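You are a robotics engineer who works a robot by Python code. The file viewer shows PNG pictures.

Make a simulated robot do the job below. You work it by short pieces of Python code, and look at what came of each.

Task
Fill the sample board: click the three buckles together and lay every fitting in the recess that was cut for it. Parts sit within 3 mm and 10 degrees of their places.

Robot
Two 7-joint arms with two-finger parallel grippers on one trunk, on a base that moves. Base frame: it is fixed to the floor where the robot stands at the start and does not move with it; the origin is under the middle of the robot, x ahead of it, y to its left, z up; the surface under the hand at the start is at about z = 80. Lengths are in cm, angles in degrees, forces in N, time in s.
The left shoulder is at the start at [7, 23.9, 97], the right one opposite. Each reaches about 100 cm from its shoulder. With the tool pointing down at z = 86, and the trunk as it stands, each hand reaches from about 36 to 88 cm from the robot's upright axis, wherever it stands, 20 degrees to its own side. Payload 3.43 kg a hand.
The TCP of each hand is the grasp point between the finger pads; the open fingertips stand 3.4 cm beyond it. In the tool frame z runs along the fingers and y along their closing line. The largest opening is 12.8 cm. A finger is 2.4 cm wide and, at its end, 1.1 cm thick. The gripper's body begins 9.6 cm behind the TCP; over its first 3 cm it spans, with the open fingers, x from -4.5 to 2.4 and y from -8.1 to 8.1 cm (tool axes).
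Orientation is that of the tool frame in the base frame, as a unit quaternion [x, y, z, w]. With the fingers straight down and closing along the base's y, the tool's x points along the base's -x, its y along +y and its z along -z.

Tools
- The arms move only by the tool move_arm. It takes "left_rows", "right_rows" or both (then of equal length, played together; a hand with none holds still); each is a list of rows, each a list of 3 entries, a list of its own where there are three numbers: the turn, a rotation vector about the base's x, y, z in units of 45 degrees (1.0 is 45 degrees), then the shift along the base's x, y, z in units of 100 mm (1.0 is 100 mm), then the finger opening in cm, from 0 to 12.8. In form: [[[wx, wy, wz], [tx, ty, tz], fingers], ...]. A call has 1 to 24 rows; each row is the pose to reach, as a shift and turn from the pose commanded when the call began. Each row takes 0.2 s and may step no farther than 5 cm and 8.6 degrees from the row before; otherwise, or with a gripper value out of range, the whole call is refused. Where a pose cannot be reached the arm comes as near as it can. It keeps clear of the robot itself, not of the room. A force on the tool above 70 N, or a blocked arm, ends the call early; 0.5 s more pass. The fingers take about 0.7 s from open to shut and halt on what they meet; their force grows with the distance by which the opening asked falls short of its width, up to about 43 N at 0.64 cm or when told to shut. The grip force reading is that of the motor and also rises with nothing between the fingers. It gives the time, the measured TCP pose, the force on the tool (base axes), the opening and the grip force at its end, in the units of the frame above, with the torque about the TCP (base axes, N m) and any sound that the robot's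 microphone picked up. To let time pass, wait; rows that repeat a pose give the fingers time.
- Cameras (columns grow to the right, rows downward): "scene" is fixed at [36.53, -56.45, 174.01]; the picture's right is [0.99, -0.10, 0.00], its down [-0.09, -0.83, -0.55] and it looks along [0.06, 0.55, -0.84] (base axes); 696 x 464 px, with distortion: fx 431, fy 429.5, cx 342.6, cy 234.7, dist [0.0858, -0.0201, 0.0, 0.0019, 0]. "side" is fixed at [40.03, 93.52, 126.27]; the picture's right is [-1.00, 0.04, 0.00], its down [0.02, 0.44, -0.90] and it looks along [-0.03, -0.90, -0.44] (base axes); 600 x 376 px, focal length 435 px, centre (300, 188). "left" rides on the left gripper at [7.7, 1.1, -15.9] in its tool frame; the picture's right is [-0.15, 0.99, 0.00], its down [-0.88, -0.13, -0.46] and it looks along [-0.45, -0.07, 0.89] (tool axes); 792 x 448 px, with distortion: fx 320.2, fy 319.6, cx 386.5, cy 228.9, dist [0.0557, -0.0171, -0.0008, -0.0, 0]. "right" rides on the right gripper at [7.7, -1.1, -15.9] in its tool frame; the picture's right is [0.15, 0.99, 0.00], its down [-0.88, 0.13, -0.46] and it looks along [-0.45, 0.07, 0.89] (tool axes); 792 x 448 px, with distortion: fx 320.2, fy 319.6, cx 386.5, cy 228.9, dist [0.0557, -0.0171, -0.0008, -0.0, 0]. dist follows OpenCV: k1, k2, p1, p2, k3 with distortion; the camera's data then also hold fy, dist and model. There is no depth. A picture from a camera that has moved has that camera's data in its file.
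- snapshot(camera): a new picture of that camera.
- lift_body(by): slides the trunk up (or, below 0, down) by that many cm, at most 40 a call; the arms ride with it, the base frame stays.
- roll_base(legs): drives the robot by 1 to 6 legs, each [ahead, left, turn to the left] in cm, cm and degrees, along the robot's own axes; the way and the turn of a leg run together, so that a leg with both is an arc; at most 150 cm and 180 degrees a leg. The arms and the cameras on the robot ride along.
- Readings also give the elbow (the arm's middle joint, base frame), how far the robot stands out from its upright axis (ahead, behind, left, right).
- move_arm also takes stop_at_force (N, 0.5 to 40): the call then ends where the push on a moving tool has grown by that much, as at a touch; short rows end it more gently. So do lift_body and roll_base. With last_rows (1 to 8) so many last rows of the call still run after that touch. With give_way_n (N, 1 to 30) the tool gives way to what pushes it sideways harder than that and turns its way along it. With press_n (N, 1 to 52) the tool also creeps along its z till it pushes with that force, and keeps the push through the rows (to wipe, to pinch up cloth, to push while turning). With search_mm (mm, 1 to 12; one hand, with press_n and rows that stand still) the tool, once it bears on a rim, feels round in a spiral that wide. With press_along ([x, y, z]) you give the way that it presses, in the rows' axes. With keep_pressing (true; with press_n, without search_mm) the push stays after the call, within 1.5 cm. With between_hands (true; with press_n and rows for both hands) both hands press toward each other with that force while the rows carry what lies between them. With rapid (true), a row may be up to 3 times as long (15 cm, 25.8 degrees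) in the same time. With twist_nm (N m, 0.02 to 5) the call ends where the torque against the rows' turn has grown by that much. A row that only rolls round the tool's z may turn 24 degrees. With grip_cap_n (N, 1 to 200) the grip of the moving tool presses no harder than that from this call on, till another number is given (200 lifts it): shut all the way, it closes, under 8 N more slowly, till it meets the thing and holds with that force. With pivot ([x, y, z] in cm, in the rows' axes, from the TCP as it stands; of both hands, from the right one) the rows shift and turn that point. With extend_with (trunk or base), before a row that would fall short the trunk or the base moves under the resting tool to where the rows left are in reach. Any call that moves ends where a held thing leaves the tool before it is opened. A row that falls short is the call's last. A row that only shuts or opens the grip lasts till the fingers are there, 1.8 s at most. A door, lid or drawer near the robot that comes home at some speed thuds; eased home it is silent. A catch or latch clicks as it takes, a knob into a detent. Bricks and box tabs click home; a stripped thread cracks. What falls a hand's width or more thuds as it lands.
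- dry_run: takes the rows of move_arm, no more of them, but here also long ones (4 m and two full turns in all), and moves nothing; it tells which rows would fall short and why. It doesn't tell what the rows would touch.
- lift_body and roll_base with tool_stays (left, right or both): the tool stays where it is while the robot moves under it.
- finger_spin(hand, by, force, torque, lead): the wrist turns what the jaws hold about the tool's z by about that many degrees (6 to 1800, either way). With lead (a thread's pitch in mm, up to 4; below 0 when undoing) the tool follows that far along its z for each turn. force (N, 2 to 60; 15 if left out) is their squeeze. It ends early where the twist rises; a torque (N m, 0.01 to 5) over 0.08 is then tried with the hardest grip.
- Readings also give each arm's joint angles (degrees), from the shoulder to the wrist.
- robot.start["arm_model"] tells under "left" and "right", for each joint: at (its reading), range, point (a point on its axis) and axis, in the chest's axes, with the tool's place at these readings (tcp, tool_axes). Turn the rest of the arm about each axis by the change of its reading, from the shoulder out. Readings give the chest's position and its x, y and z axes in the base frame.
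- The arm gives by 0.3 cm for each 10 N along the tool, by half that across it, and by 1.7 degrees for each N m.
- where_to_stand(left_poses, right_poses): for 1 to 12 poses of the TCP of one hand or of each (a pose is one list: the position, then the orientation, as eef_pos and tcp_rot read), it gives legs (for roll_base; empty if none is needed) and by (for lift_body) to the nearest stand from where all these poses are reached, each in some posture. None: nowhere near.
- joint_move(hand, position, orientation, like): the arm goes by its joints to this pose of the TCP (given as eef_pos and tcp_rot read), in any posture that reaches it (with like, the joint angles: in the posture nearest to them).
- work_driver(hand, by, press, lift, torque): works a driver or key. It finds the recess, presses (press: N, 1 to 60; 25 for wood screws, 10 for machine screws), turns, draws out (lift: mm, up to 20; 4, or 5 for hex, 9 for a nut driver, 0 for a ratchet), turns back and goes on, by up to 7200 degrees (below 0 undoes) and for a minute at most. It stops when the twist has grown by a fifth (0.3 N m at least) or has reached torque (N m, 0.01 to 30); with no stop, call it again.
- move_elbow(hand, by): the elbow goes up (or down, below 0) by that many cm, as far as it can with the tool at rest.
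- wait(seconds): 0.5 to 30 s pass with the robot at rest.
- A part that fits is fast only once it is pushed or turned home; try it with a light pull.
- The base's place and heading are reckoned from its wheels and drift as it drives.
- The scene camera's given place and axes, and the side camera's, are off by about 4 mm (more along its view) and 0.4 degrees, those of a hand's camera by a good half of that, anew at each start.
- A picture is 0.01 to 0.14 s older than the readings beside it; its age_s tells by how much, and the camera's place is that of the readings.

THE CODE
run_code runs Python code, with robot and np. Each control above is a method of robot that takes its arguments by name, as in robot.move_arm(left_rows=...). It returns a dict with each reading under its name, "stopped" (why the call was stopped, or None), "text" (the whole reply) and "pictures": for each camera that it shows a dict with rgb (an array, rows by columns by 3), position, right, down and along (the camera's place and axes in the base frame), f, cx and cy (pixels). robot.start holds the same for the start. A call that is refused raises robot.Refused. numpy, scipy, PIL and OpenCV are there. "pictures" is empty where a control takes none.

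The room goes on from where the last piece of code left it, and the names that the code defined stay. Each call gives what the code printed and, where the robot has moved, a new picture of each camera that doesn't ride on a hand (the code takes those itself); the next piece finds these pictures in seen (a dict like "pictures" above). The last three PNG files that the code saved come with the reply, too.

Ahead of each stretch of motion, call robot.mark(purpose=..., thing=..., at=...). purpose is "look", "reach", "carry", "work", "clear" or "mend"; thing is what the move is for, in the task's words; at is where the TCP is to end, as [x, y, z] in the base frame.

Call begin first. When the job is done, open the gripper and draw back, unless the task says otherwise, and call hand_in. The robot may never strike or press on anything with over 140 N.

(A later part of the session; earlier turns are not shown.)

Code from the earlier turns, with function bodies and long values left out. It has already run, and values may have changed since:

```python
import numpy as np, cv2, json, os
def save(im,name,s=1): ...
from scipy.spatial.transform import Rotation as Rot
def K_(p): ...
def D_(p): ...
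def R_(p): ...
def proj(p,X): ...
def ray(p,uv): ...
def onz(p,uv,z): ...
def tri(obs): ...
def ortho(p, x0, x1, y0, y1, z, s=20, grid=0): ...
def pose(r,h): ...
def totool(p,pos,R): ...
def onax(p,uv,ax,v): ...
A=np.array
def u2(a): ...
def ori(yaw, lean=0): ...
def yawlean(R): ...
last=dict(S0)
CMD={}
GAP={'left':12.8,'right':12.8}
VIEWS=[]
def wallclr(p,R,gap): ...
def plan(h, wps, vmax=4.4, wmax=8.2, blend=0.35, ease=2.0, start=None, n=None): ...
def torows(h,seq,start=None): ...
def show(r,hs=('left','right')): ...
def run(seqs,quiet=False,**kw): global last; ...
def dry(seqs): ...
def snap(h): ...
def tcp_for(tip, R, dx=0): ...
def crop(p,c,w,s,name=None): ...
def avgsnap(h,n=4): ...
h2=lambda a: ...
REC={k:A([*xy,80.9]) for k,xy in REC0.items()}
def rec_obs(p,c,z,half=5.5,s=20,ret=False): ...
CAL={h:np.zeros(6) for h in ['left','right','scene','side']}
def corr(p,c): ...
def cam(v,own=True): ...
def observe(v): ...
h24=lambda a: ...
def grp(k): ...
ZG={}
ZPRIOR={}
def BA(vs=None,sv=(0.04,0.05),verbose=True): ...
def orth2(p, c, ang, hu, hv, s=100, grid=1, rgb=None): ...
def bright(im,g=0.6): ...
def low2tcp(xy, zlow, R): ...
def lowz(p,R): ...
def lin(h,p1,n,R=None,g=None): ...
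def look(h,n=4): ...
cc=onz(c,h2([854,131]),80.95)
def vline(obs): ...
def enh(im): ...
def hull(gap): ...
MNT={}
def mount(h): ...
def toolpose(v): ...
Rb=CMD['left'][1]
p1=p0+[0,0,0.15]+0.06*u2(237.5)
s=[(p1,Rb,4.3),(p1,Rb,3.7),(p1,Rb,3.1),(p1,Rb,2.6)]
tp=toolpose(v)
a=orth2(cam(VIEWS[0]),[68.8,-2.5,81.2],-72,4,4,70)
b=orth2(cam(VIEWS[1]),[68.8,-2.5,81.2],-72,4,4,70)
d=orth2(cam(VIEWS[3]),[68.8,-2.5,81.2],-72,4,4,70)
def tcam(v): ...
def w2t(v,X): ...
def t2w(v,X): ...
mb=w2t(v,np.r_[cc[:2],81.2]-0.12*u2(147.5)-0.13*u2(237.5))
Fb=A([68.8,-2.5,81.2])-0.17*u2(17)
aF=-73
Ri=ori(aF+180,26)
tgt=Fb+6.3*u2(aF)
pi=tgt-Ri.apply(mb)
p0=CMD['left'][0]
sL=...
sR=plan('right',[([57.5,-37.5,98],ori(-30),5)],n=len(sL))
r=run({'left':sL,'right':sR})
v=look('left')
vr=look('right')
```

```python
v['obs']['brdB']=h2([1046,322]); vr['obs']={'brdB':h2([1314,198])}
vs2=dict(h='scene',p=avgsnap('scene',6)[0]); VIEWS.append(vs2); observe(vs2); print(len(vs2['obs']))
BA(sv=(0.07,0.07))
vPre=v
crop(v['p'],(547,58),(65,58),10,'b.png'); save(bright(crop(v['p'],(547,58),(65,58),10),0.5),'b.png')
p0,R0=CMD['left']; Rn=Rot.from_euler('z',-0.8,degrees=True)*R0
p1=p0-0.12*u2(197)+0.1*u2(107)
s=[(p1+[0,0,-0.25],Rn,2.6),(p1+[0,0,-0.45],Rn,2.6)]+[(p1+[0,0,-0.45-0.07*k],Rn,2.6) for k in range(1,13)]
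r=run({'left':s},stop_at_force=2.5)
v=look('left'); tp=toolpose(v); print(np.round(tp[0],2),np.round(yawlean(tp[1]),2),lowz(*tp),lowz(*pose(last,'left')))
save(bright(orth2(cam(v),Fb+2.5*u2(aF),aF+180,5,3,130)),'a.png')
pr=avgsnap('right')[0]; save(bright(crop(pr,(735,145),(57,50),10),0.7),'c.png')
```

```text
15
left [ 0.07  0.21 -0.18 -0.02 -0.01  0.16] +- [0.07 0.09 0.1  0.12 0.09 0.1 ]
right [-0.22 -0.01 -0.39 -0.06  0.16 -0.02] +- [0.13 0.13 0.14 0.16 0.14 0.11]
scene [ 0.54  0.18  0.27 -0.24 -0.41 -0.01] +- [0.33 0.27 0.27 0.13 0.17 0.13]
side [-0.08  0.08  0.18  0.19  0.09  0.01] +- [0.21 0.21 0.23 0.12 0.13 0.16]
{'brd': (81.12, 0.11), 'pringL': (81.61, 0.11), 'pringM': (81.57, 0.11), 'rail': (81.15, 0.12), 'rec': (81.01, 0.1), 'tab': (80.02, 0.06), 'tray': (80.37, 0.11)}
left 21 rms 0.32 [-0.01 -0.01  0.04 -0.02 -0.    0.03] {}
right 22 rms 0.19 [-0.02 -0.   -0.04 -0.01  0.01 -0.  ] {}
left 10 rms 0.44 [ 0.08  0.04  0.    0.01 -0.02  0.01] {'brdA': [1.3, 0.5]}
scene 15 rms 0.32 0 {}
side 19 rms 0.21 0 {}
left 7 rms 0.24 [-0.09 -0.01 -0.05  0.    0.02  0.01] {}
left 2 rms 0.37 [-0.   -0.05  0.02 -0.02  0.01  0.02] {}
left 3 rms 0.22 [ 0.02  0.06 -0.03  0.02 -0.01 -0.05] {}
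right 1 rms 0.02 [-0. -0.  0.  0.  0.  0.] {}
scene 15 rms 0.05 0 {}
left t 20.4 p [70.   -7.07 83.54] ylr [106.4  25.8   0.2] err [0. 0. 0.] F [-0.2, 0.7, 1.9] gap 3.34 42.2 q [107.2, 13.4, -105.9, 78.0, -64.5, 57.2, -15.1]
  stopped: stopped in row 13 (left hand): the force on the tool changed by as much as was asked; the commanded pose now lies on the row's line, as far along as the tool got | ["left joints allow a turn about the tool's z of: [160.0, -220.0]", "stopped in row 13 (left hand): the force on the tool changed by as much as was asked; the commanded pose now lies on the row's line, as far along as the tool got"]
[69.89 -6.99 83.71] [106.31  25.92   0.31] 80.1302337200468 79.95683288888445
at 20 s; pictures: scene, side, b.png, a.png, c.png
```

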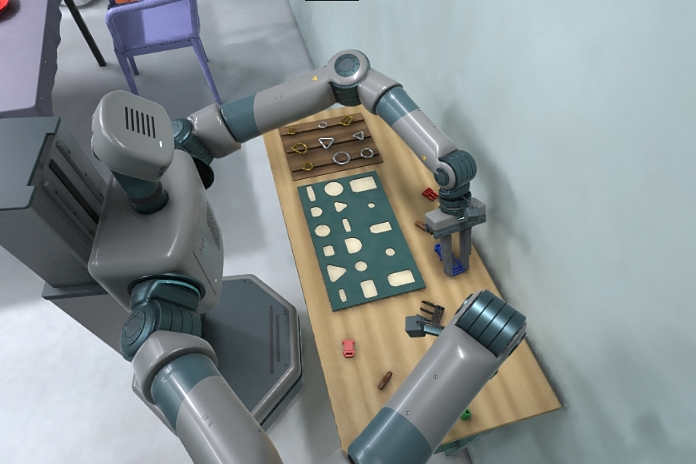

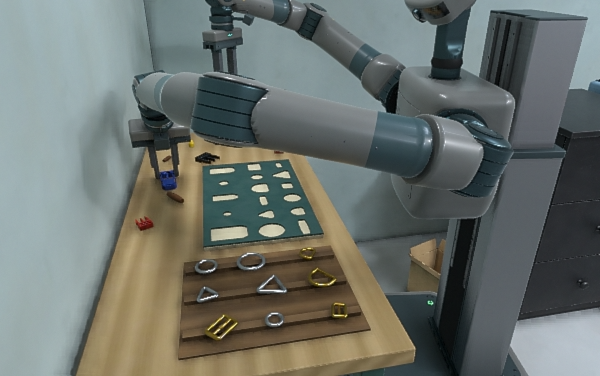

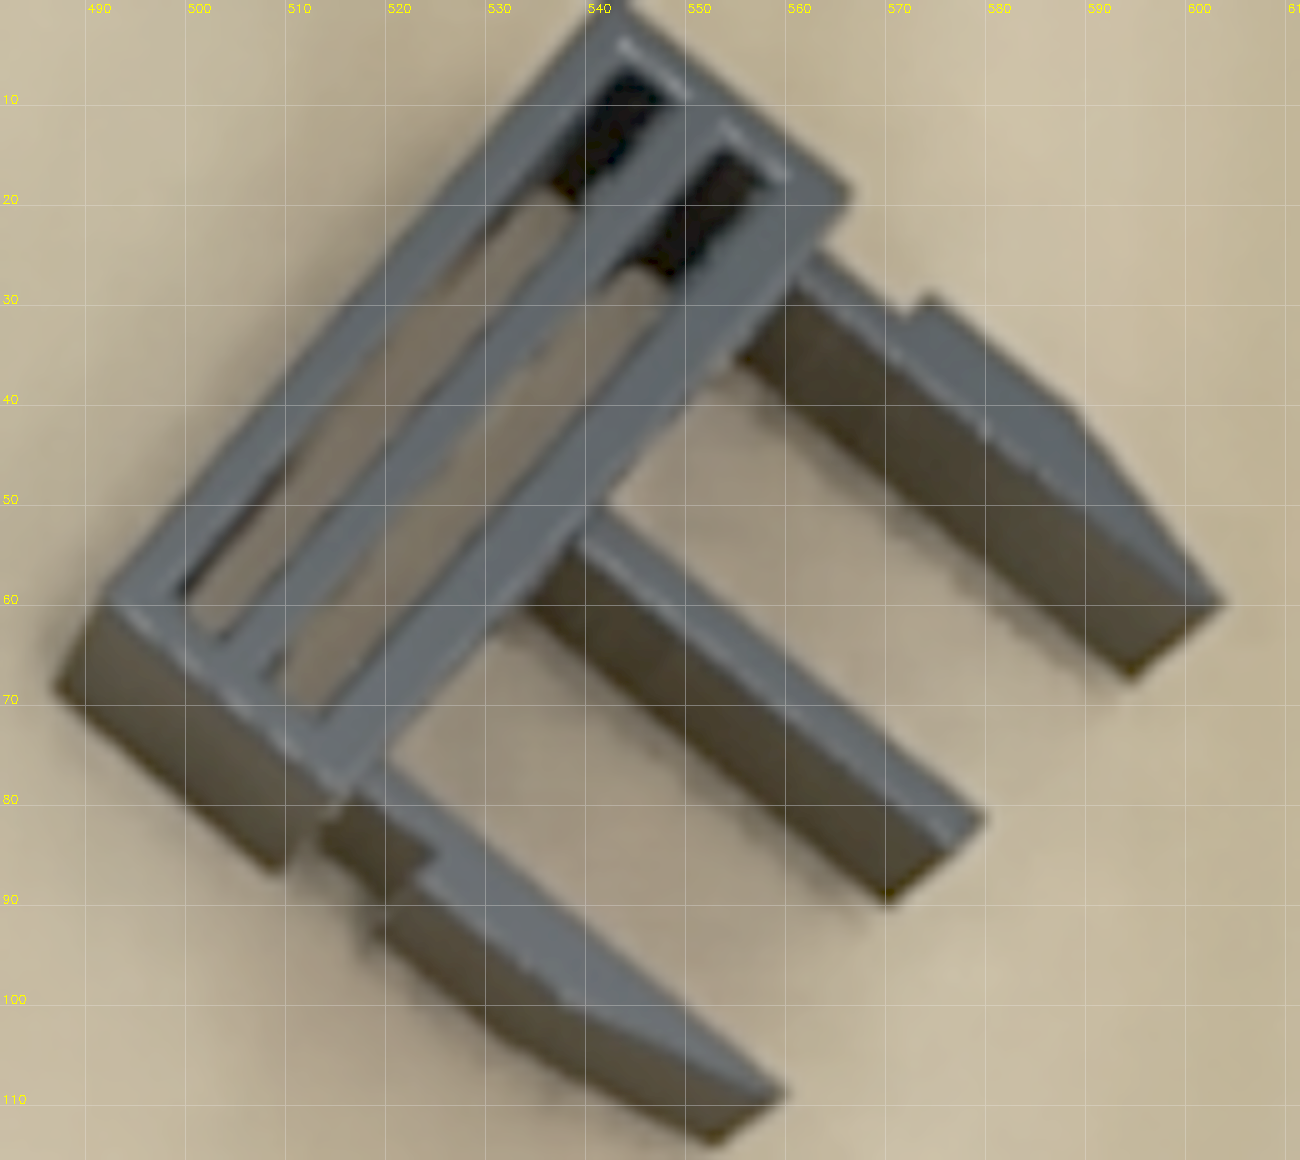

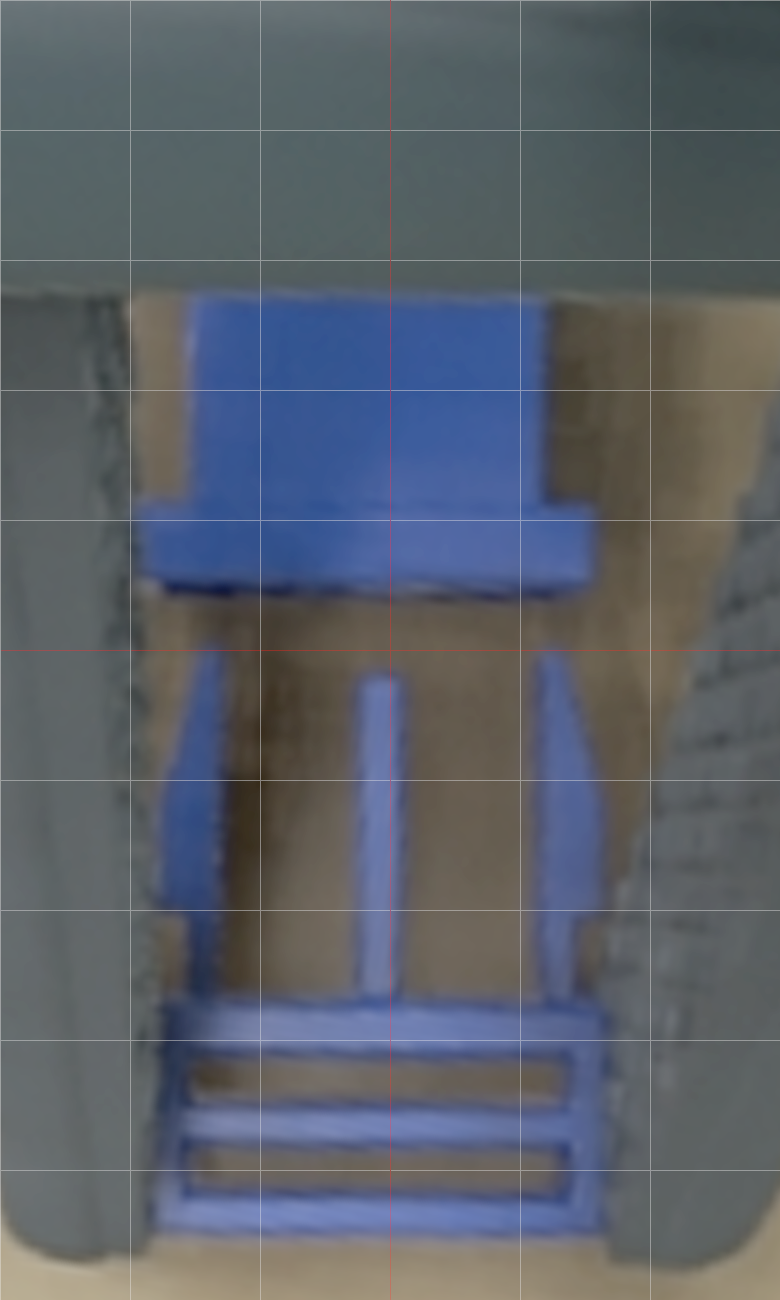

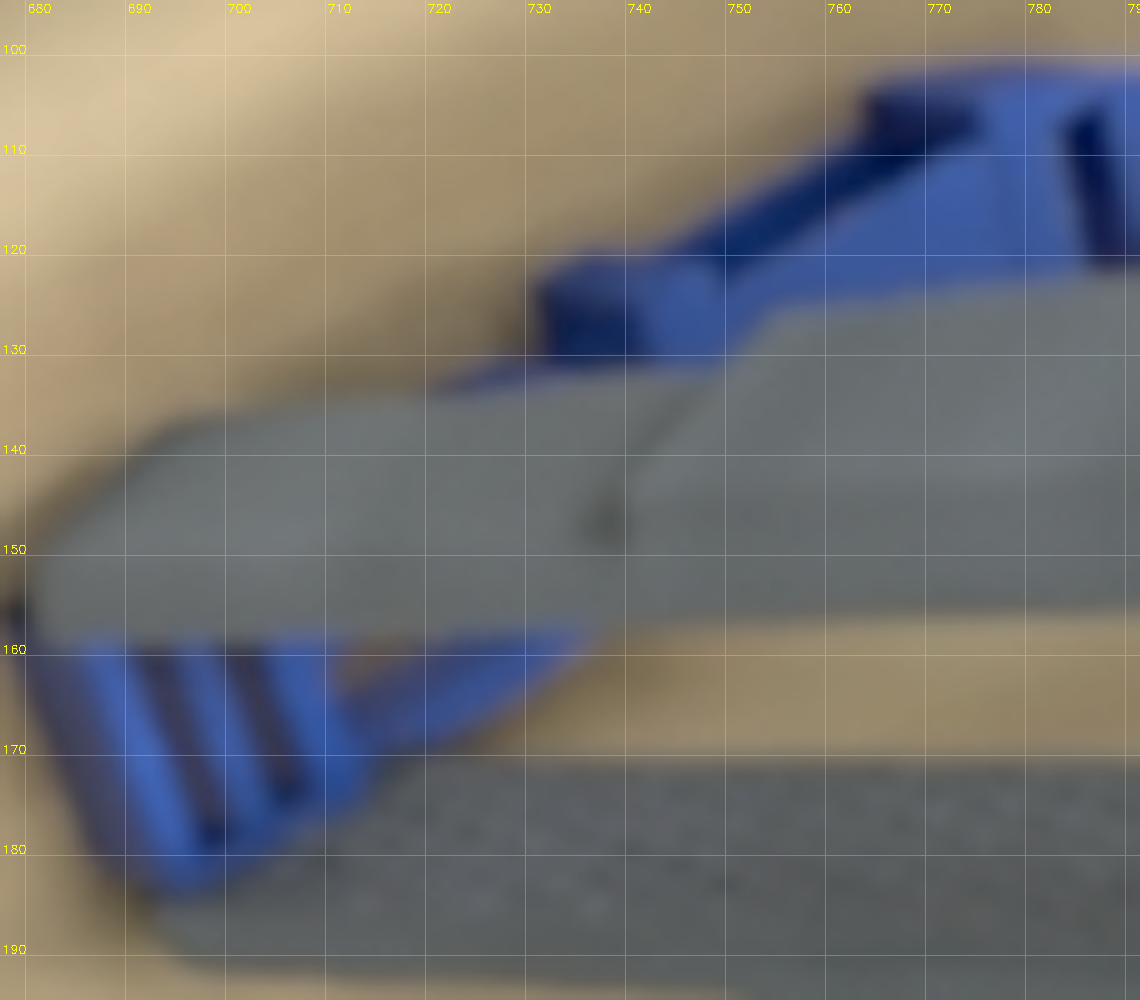

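```python
p0,R0=CMD['left']
p1=p0+0.11*u2(196.4)+0.15*u2(106.4)
s=[(p1,R0,2.6)]+[(p1+0.2*k*u2(106.4),R0,2.6) for k in range(1,7)]
robot.mark(purpose='work',thing='blue buckle',at=s[-1][0].tolist())
r=run({'left':s})
v=look('left'); tp=toolpose(v); print(np.round(tp[0],2),np.round(yawlean(tp[1]),2),lowz(*tp),lowz(*pose(last,'left')))
save(bright(orth2(cam(v),Fb+2.5*u2(aF),aF+180,5,3,130)),'a.png')
pr=avgsnap('right')[0]; save(bright(crop(pr,(735,145),(57,50),10),0.7),'c.png')
```

```text
left t 22.1 p [69.5  -5.75 83.58] ylr [106.4  25.8   0.2] err [-0.01  0.06  0.04] F [-0.1, 0.3, -0.4] gap 3.34 42.8 q [107.4, 15.1, -106.0, 80.0, -64.9, 57.0, -14.8]
  stopped: None | ["left joints allow a turn about the tool's z of: [160.0, -220.0]"]
[69.73 -5.81 83.64] [106.37  25.8    0.31] 80.05933011459672 79.99683288888444
at 22 s; pictures: scene, side, a.png, c.png
```

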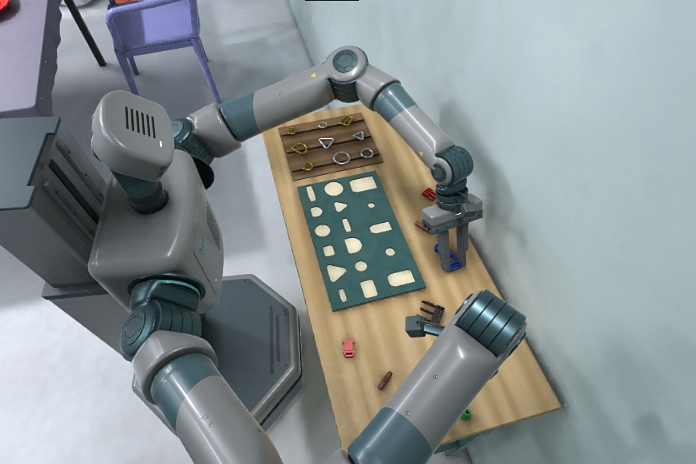

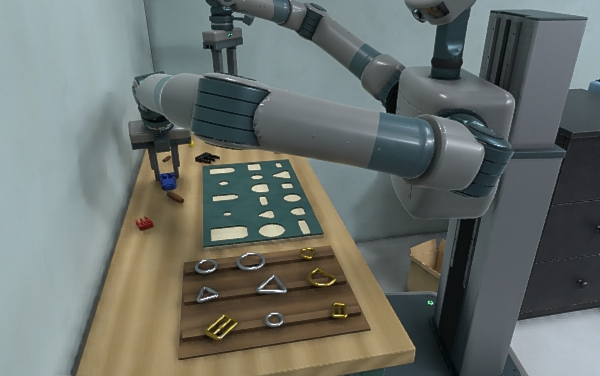

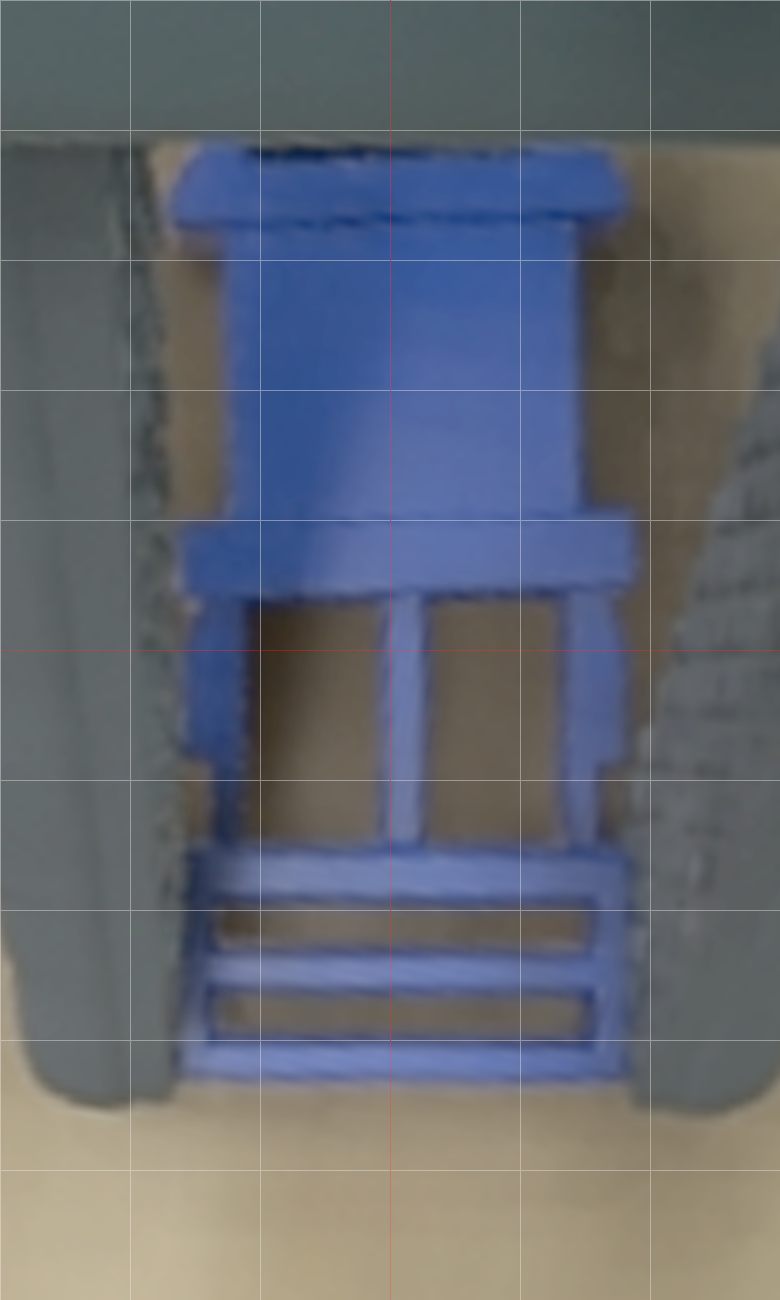

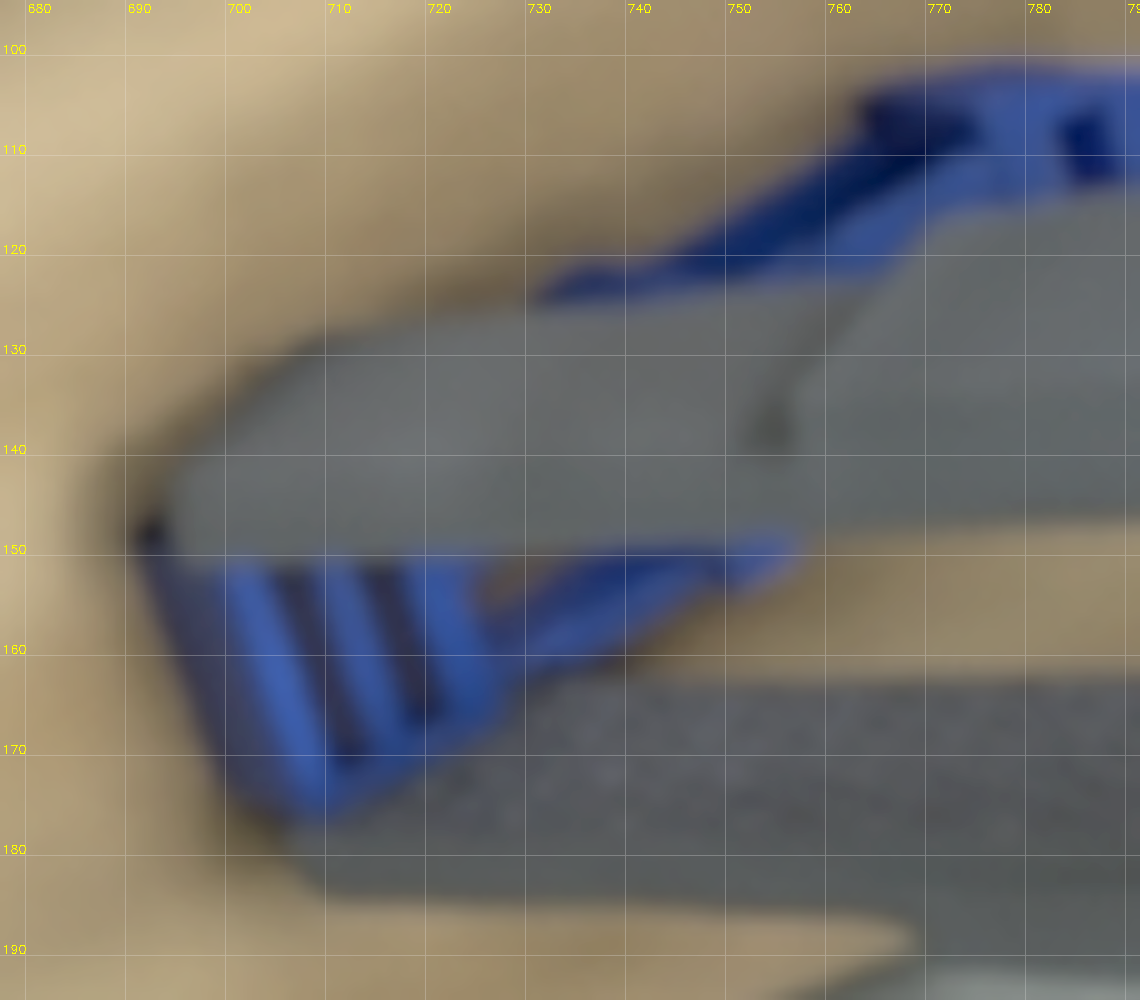

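```python
def setz(h,zlow):
    p,R=CMD[h]; CMD[h]=(p+[0,0,zlow-lowz(p,R)],R)
p0,R0=CMD['left']; CMD['left']=(A([69.62,-5.75,p0[2]]),R0); setz('left',80.12); p0,R0=CMD['left']
ctr=R0.apply(mb)+p0+3.1*u2(107.3); print(ctr)
Rs=ori(17.3,0); gs=low2tcp(ctr,80.45,Rs)
s=[(p0,R0,3.6),(p0,R0,4.3)]; GAP['left']=4.3
s+=plan('left',[(p0+[0,0,2.2],R0,4.5),(gs+[0,0,2.6],ori(22,1),9.2),(gs+[0,0,1.0],Rs,9.3)],vmax=2.5,blend=0.5)
dry({'left':s}); print([round(lowz(p,R),1) for p,R,g in s])
robot.mark(purpose='reach',thing='blue buckle',at=gs.tolist())
r=run({'left':s})
v=look('left'); tp=toolpose(v); print(np.round(tp[0],2),np.round(yawlean(tp[1]),2),lowz(*tp),lowz(*pose(last,'left')))
def under(v,z,hu=4,hv=6.5,s=110,g=0.6):
    # top view of plane z, centred under the fingertips' middle, up = away from the camera
    p,R=toolpose(v); tip=p+R.apply([0,0,3.4]); return bright(orth2(cam(v),[tip[0],tip[1],z],yawlean(R)[0],hu,hv,s),g)
save(under(v,81.2),'a.png'); save(v['p']['rgb'],'b.png',2)
```

```text
[69.16568156 -4.23004639 81.18646233]
17 rows; wall {'left': np.float64(1.3)} every row is in reach
[np.float64(80.1), np.float64(80.1), np.float64(80.7), np.float64(82.1), np.float64(82.4), np.float64(82.4), np.float64(82.5), np.float64(82.5), np.float64(82.6), np.float64(82.6), np.float64(82.7), np.float64(82.8), np.float64(82.8), np.float64(82.9), np.float64(83.0), np.float64(82.0), np.float64(81.4)]
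left t 26.5 p [69.1  -4.37 84.67] ylr [17.   0.1  0.2] err [-0.07 -0.14 -0.18] F [0.4, -0.1, -0.1] gap 9.28 0.1 q [106.7, 2.7, -101.4, 62.6, -70.4, 88.7, -105.0]
  stopped: None | ["left joints allow a turn about the tool's z of: [60.0, -290.0]"]
[69.25 -4.4  84.68] [17.01  0.29  0.39] 81.27092365672878 81.26837084887453
at 27 s; pictures: scene, side, a.png, b.png
```

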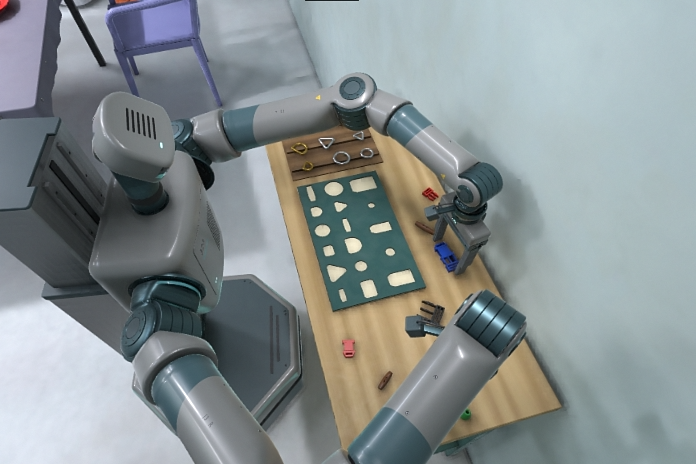

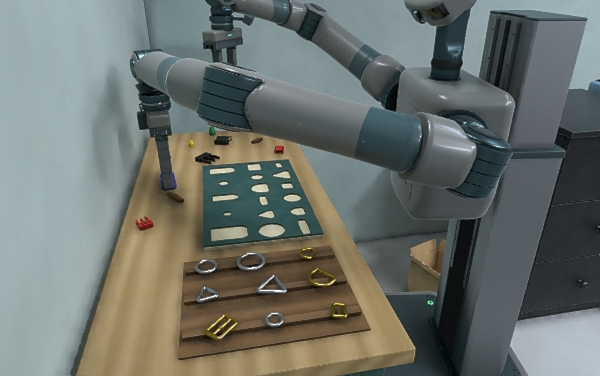

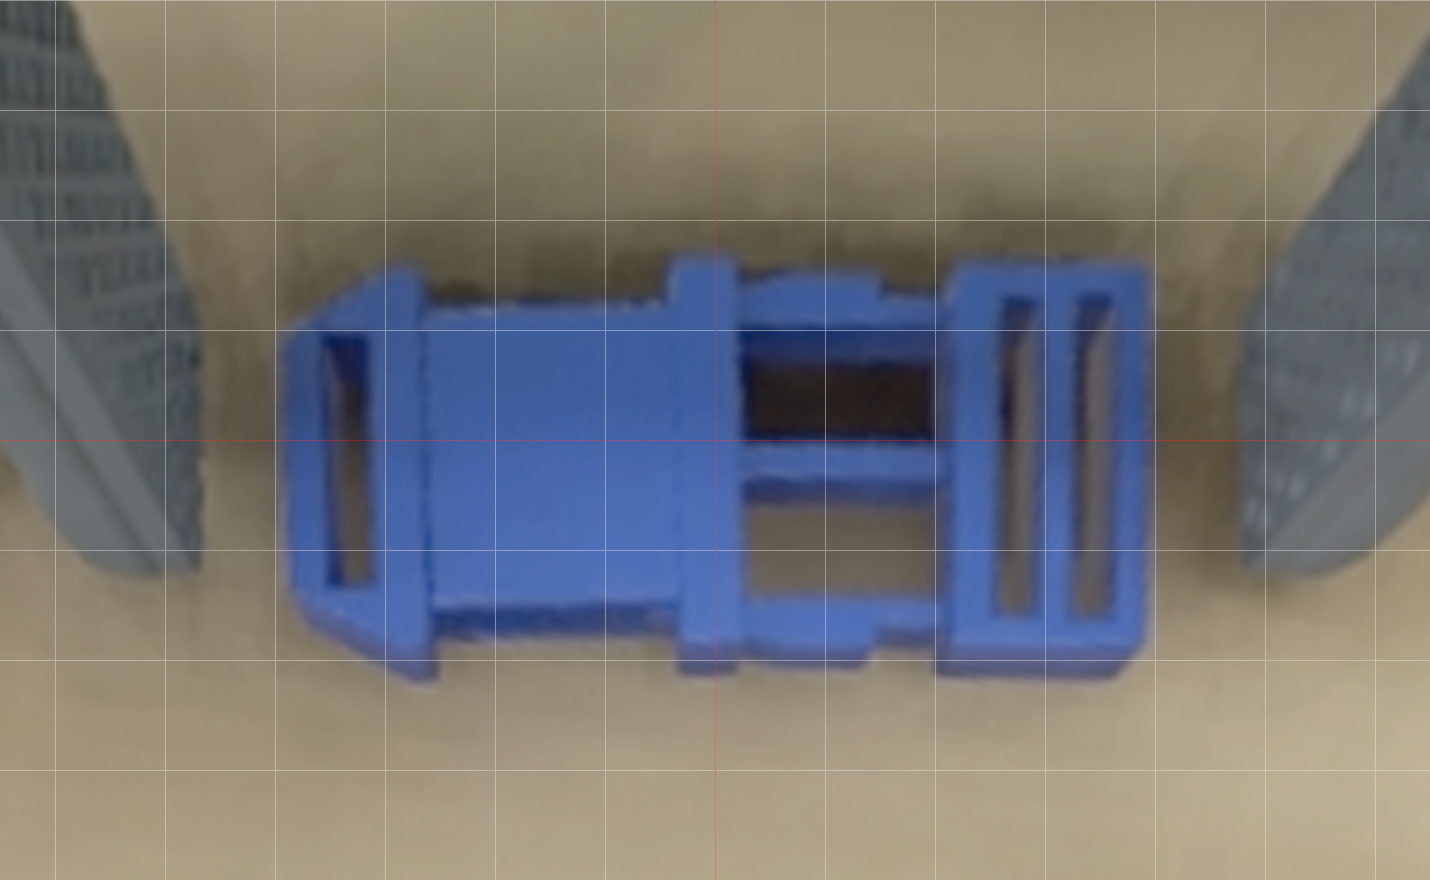

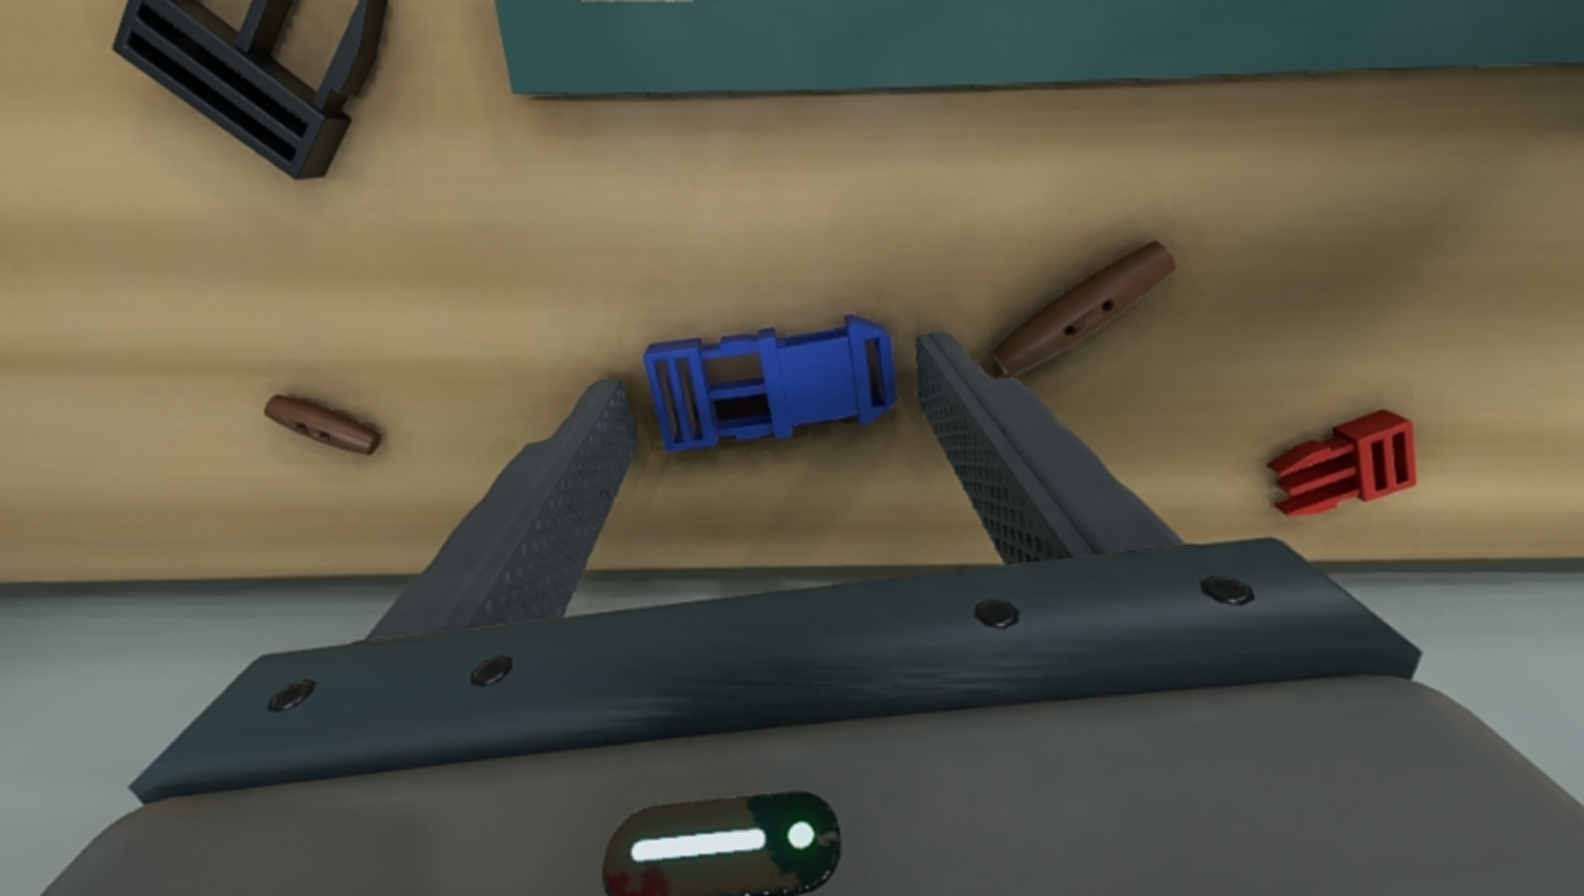

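```python
vTogL=v
p0,R0=CMD['left']; p1=p0-0.1*u2(17)+[0,0,-0.92]
s=[(p0+(p1-p0)*0.6,R0,9.1),(p1,R0,8.8)]+[(p1,R0,g) for g in [8.4,8.0,7.7,7.4,7.1,6.8,6.5,6.2,5.9,5.6,5.2]]
robot.mark(purpose='work',thing='blue buckle',at=p1.tolist())
r=run({'left':s})
v=look('left'); tp=toolpose(v); print(np.round(tp[0],2),np.round(yawlean(tp[1]),2),lowz(*tp),lowz(*pose(last,'left')))
save(under(v,81.2),'a.png')
```

```text
left t 34.7 p [69.09 -4.24 83.82] ylr [17.   0.1  0.2] err [ 0.02  0.02 -0.11] F [-0.2, -0.3, 0.4] gap 5.87 28.2 q [106.0, 2.8, -101.6, 63.2, -71.0, 88.0, -104.5]
  stopped: None | ["left joints allow a turn about the tool's z of: [60.0, -290.0]", 'heard: snap']
[69.24 -4.21 83.88] [17.05  0.15  0.49] 80.48190047482768 80.41837084887452
at 35 s; pictures: scene, side, a.png
```

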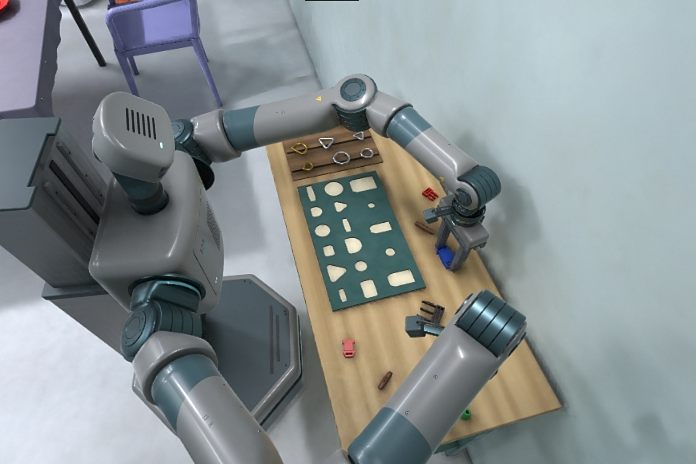

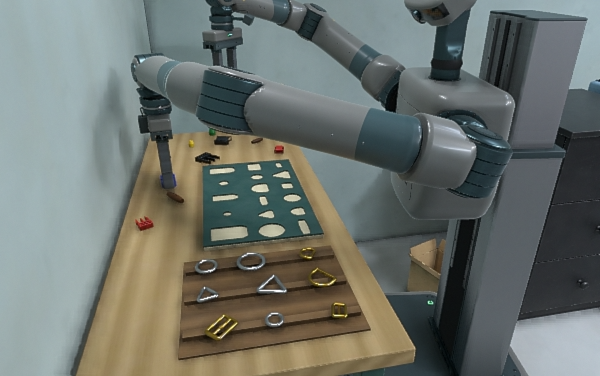

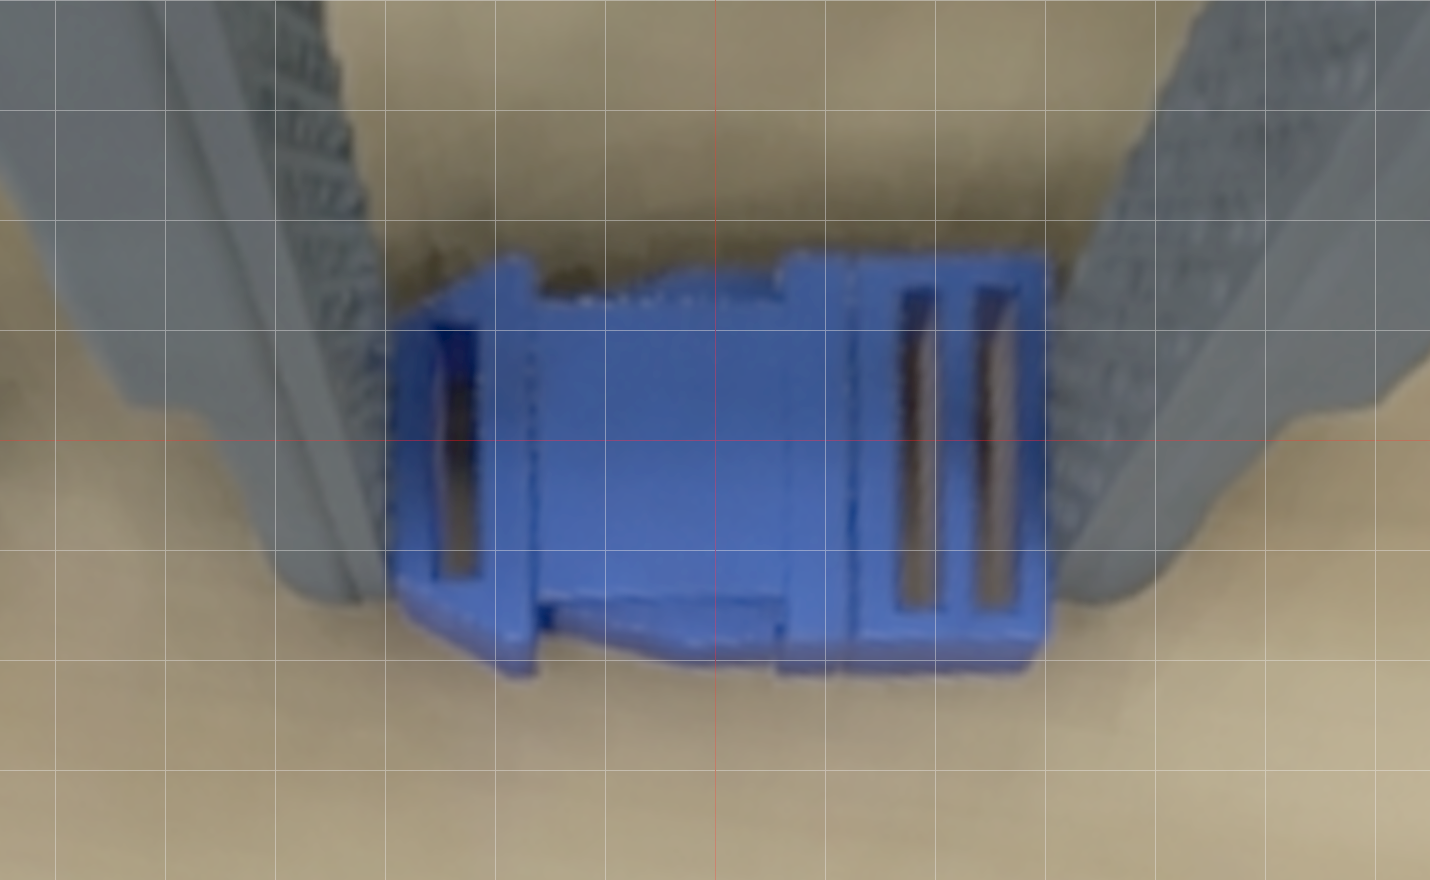

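```python
bH=w2t(v,np.r_[(toolpose(v)[0]+toolpose(v)[1].apply([0,0,3.4]))[:2],81.2]-0.06*u2(17)-0.04*u2(107)); print(bH)
BA(sv=(0.1,0.07),verbose=False)
ZB=ZG['brd']; print(ZG); 
c=cam(vPre)
save(np.hstack([bright(orth2(c,np.r_[REC['blueB'][:2],ZB],9.4,4,3,130)),bright(orth2(c,np.r_[REC['slL'][:2],ZB],9.4,4,3,130))]),'a.png')
c=cam(VIEWS[2]); print([np.round(onz(c,A([704.3,24]),z)-onz(c,A([707.3,20.5]),ZB),2) for z in (ZB-.2,ZB-.3,ZB-.4)])
print([np.round(onz(c,A([767.3,85.3]),z)-onz(c,A([772.7,83.7]),ZB),2) for z in (ZB-.2,ZB-.3,ZB-.4)])
```

```text
[ 0.06185958 -0.03388534  2.68480709]
{'brd': np.float64(81.13153512455195), 'pringL': np.float64(81.62185238227005), 'pringM': np.float64(81.58046694787214), 'rail': np.float64(81.14883855105388), 'rec': np.float64(81.02040963320435), 'tab': np.float64(80.01950943149443), 'tray': np.float64(80.37792143243901)}
[array([-0.09,  0.11, -0.2 ]), array([-0.12,  0.03, -0.3 ]), array([-0.14, -0.06, -0.4 ])]
[array([ 0.08,  0.16, -0.2 ]), array([ 0.03,  0.07, -0.3 ]), array([-0.02, -0.02, -0.4 ])]
at 35 s; pictures: a.png
```

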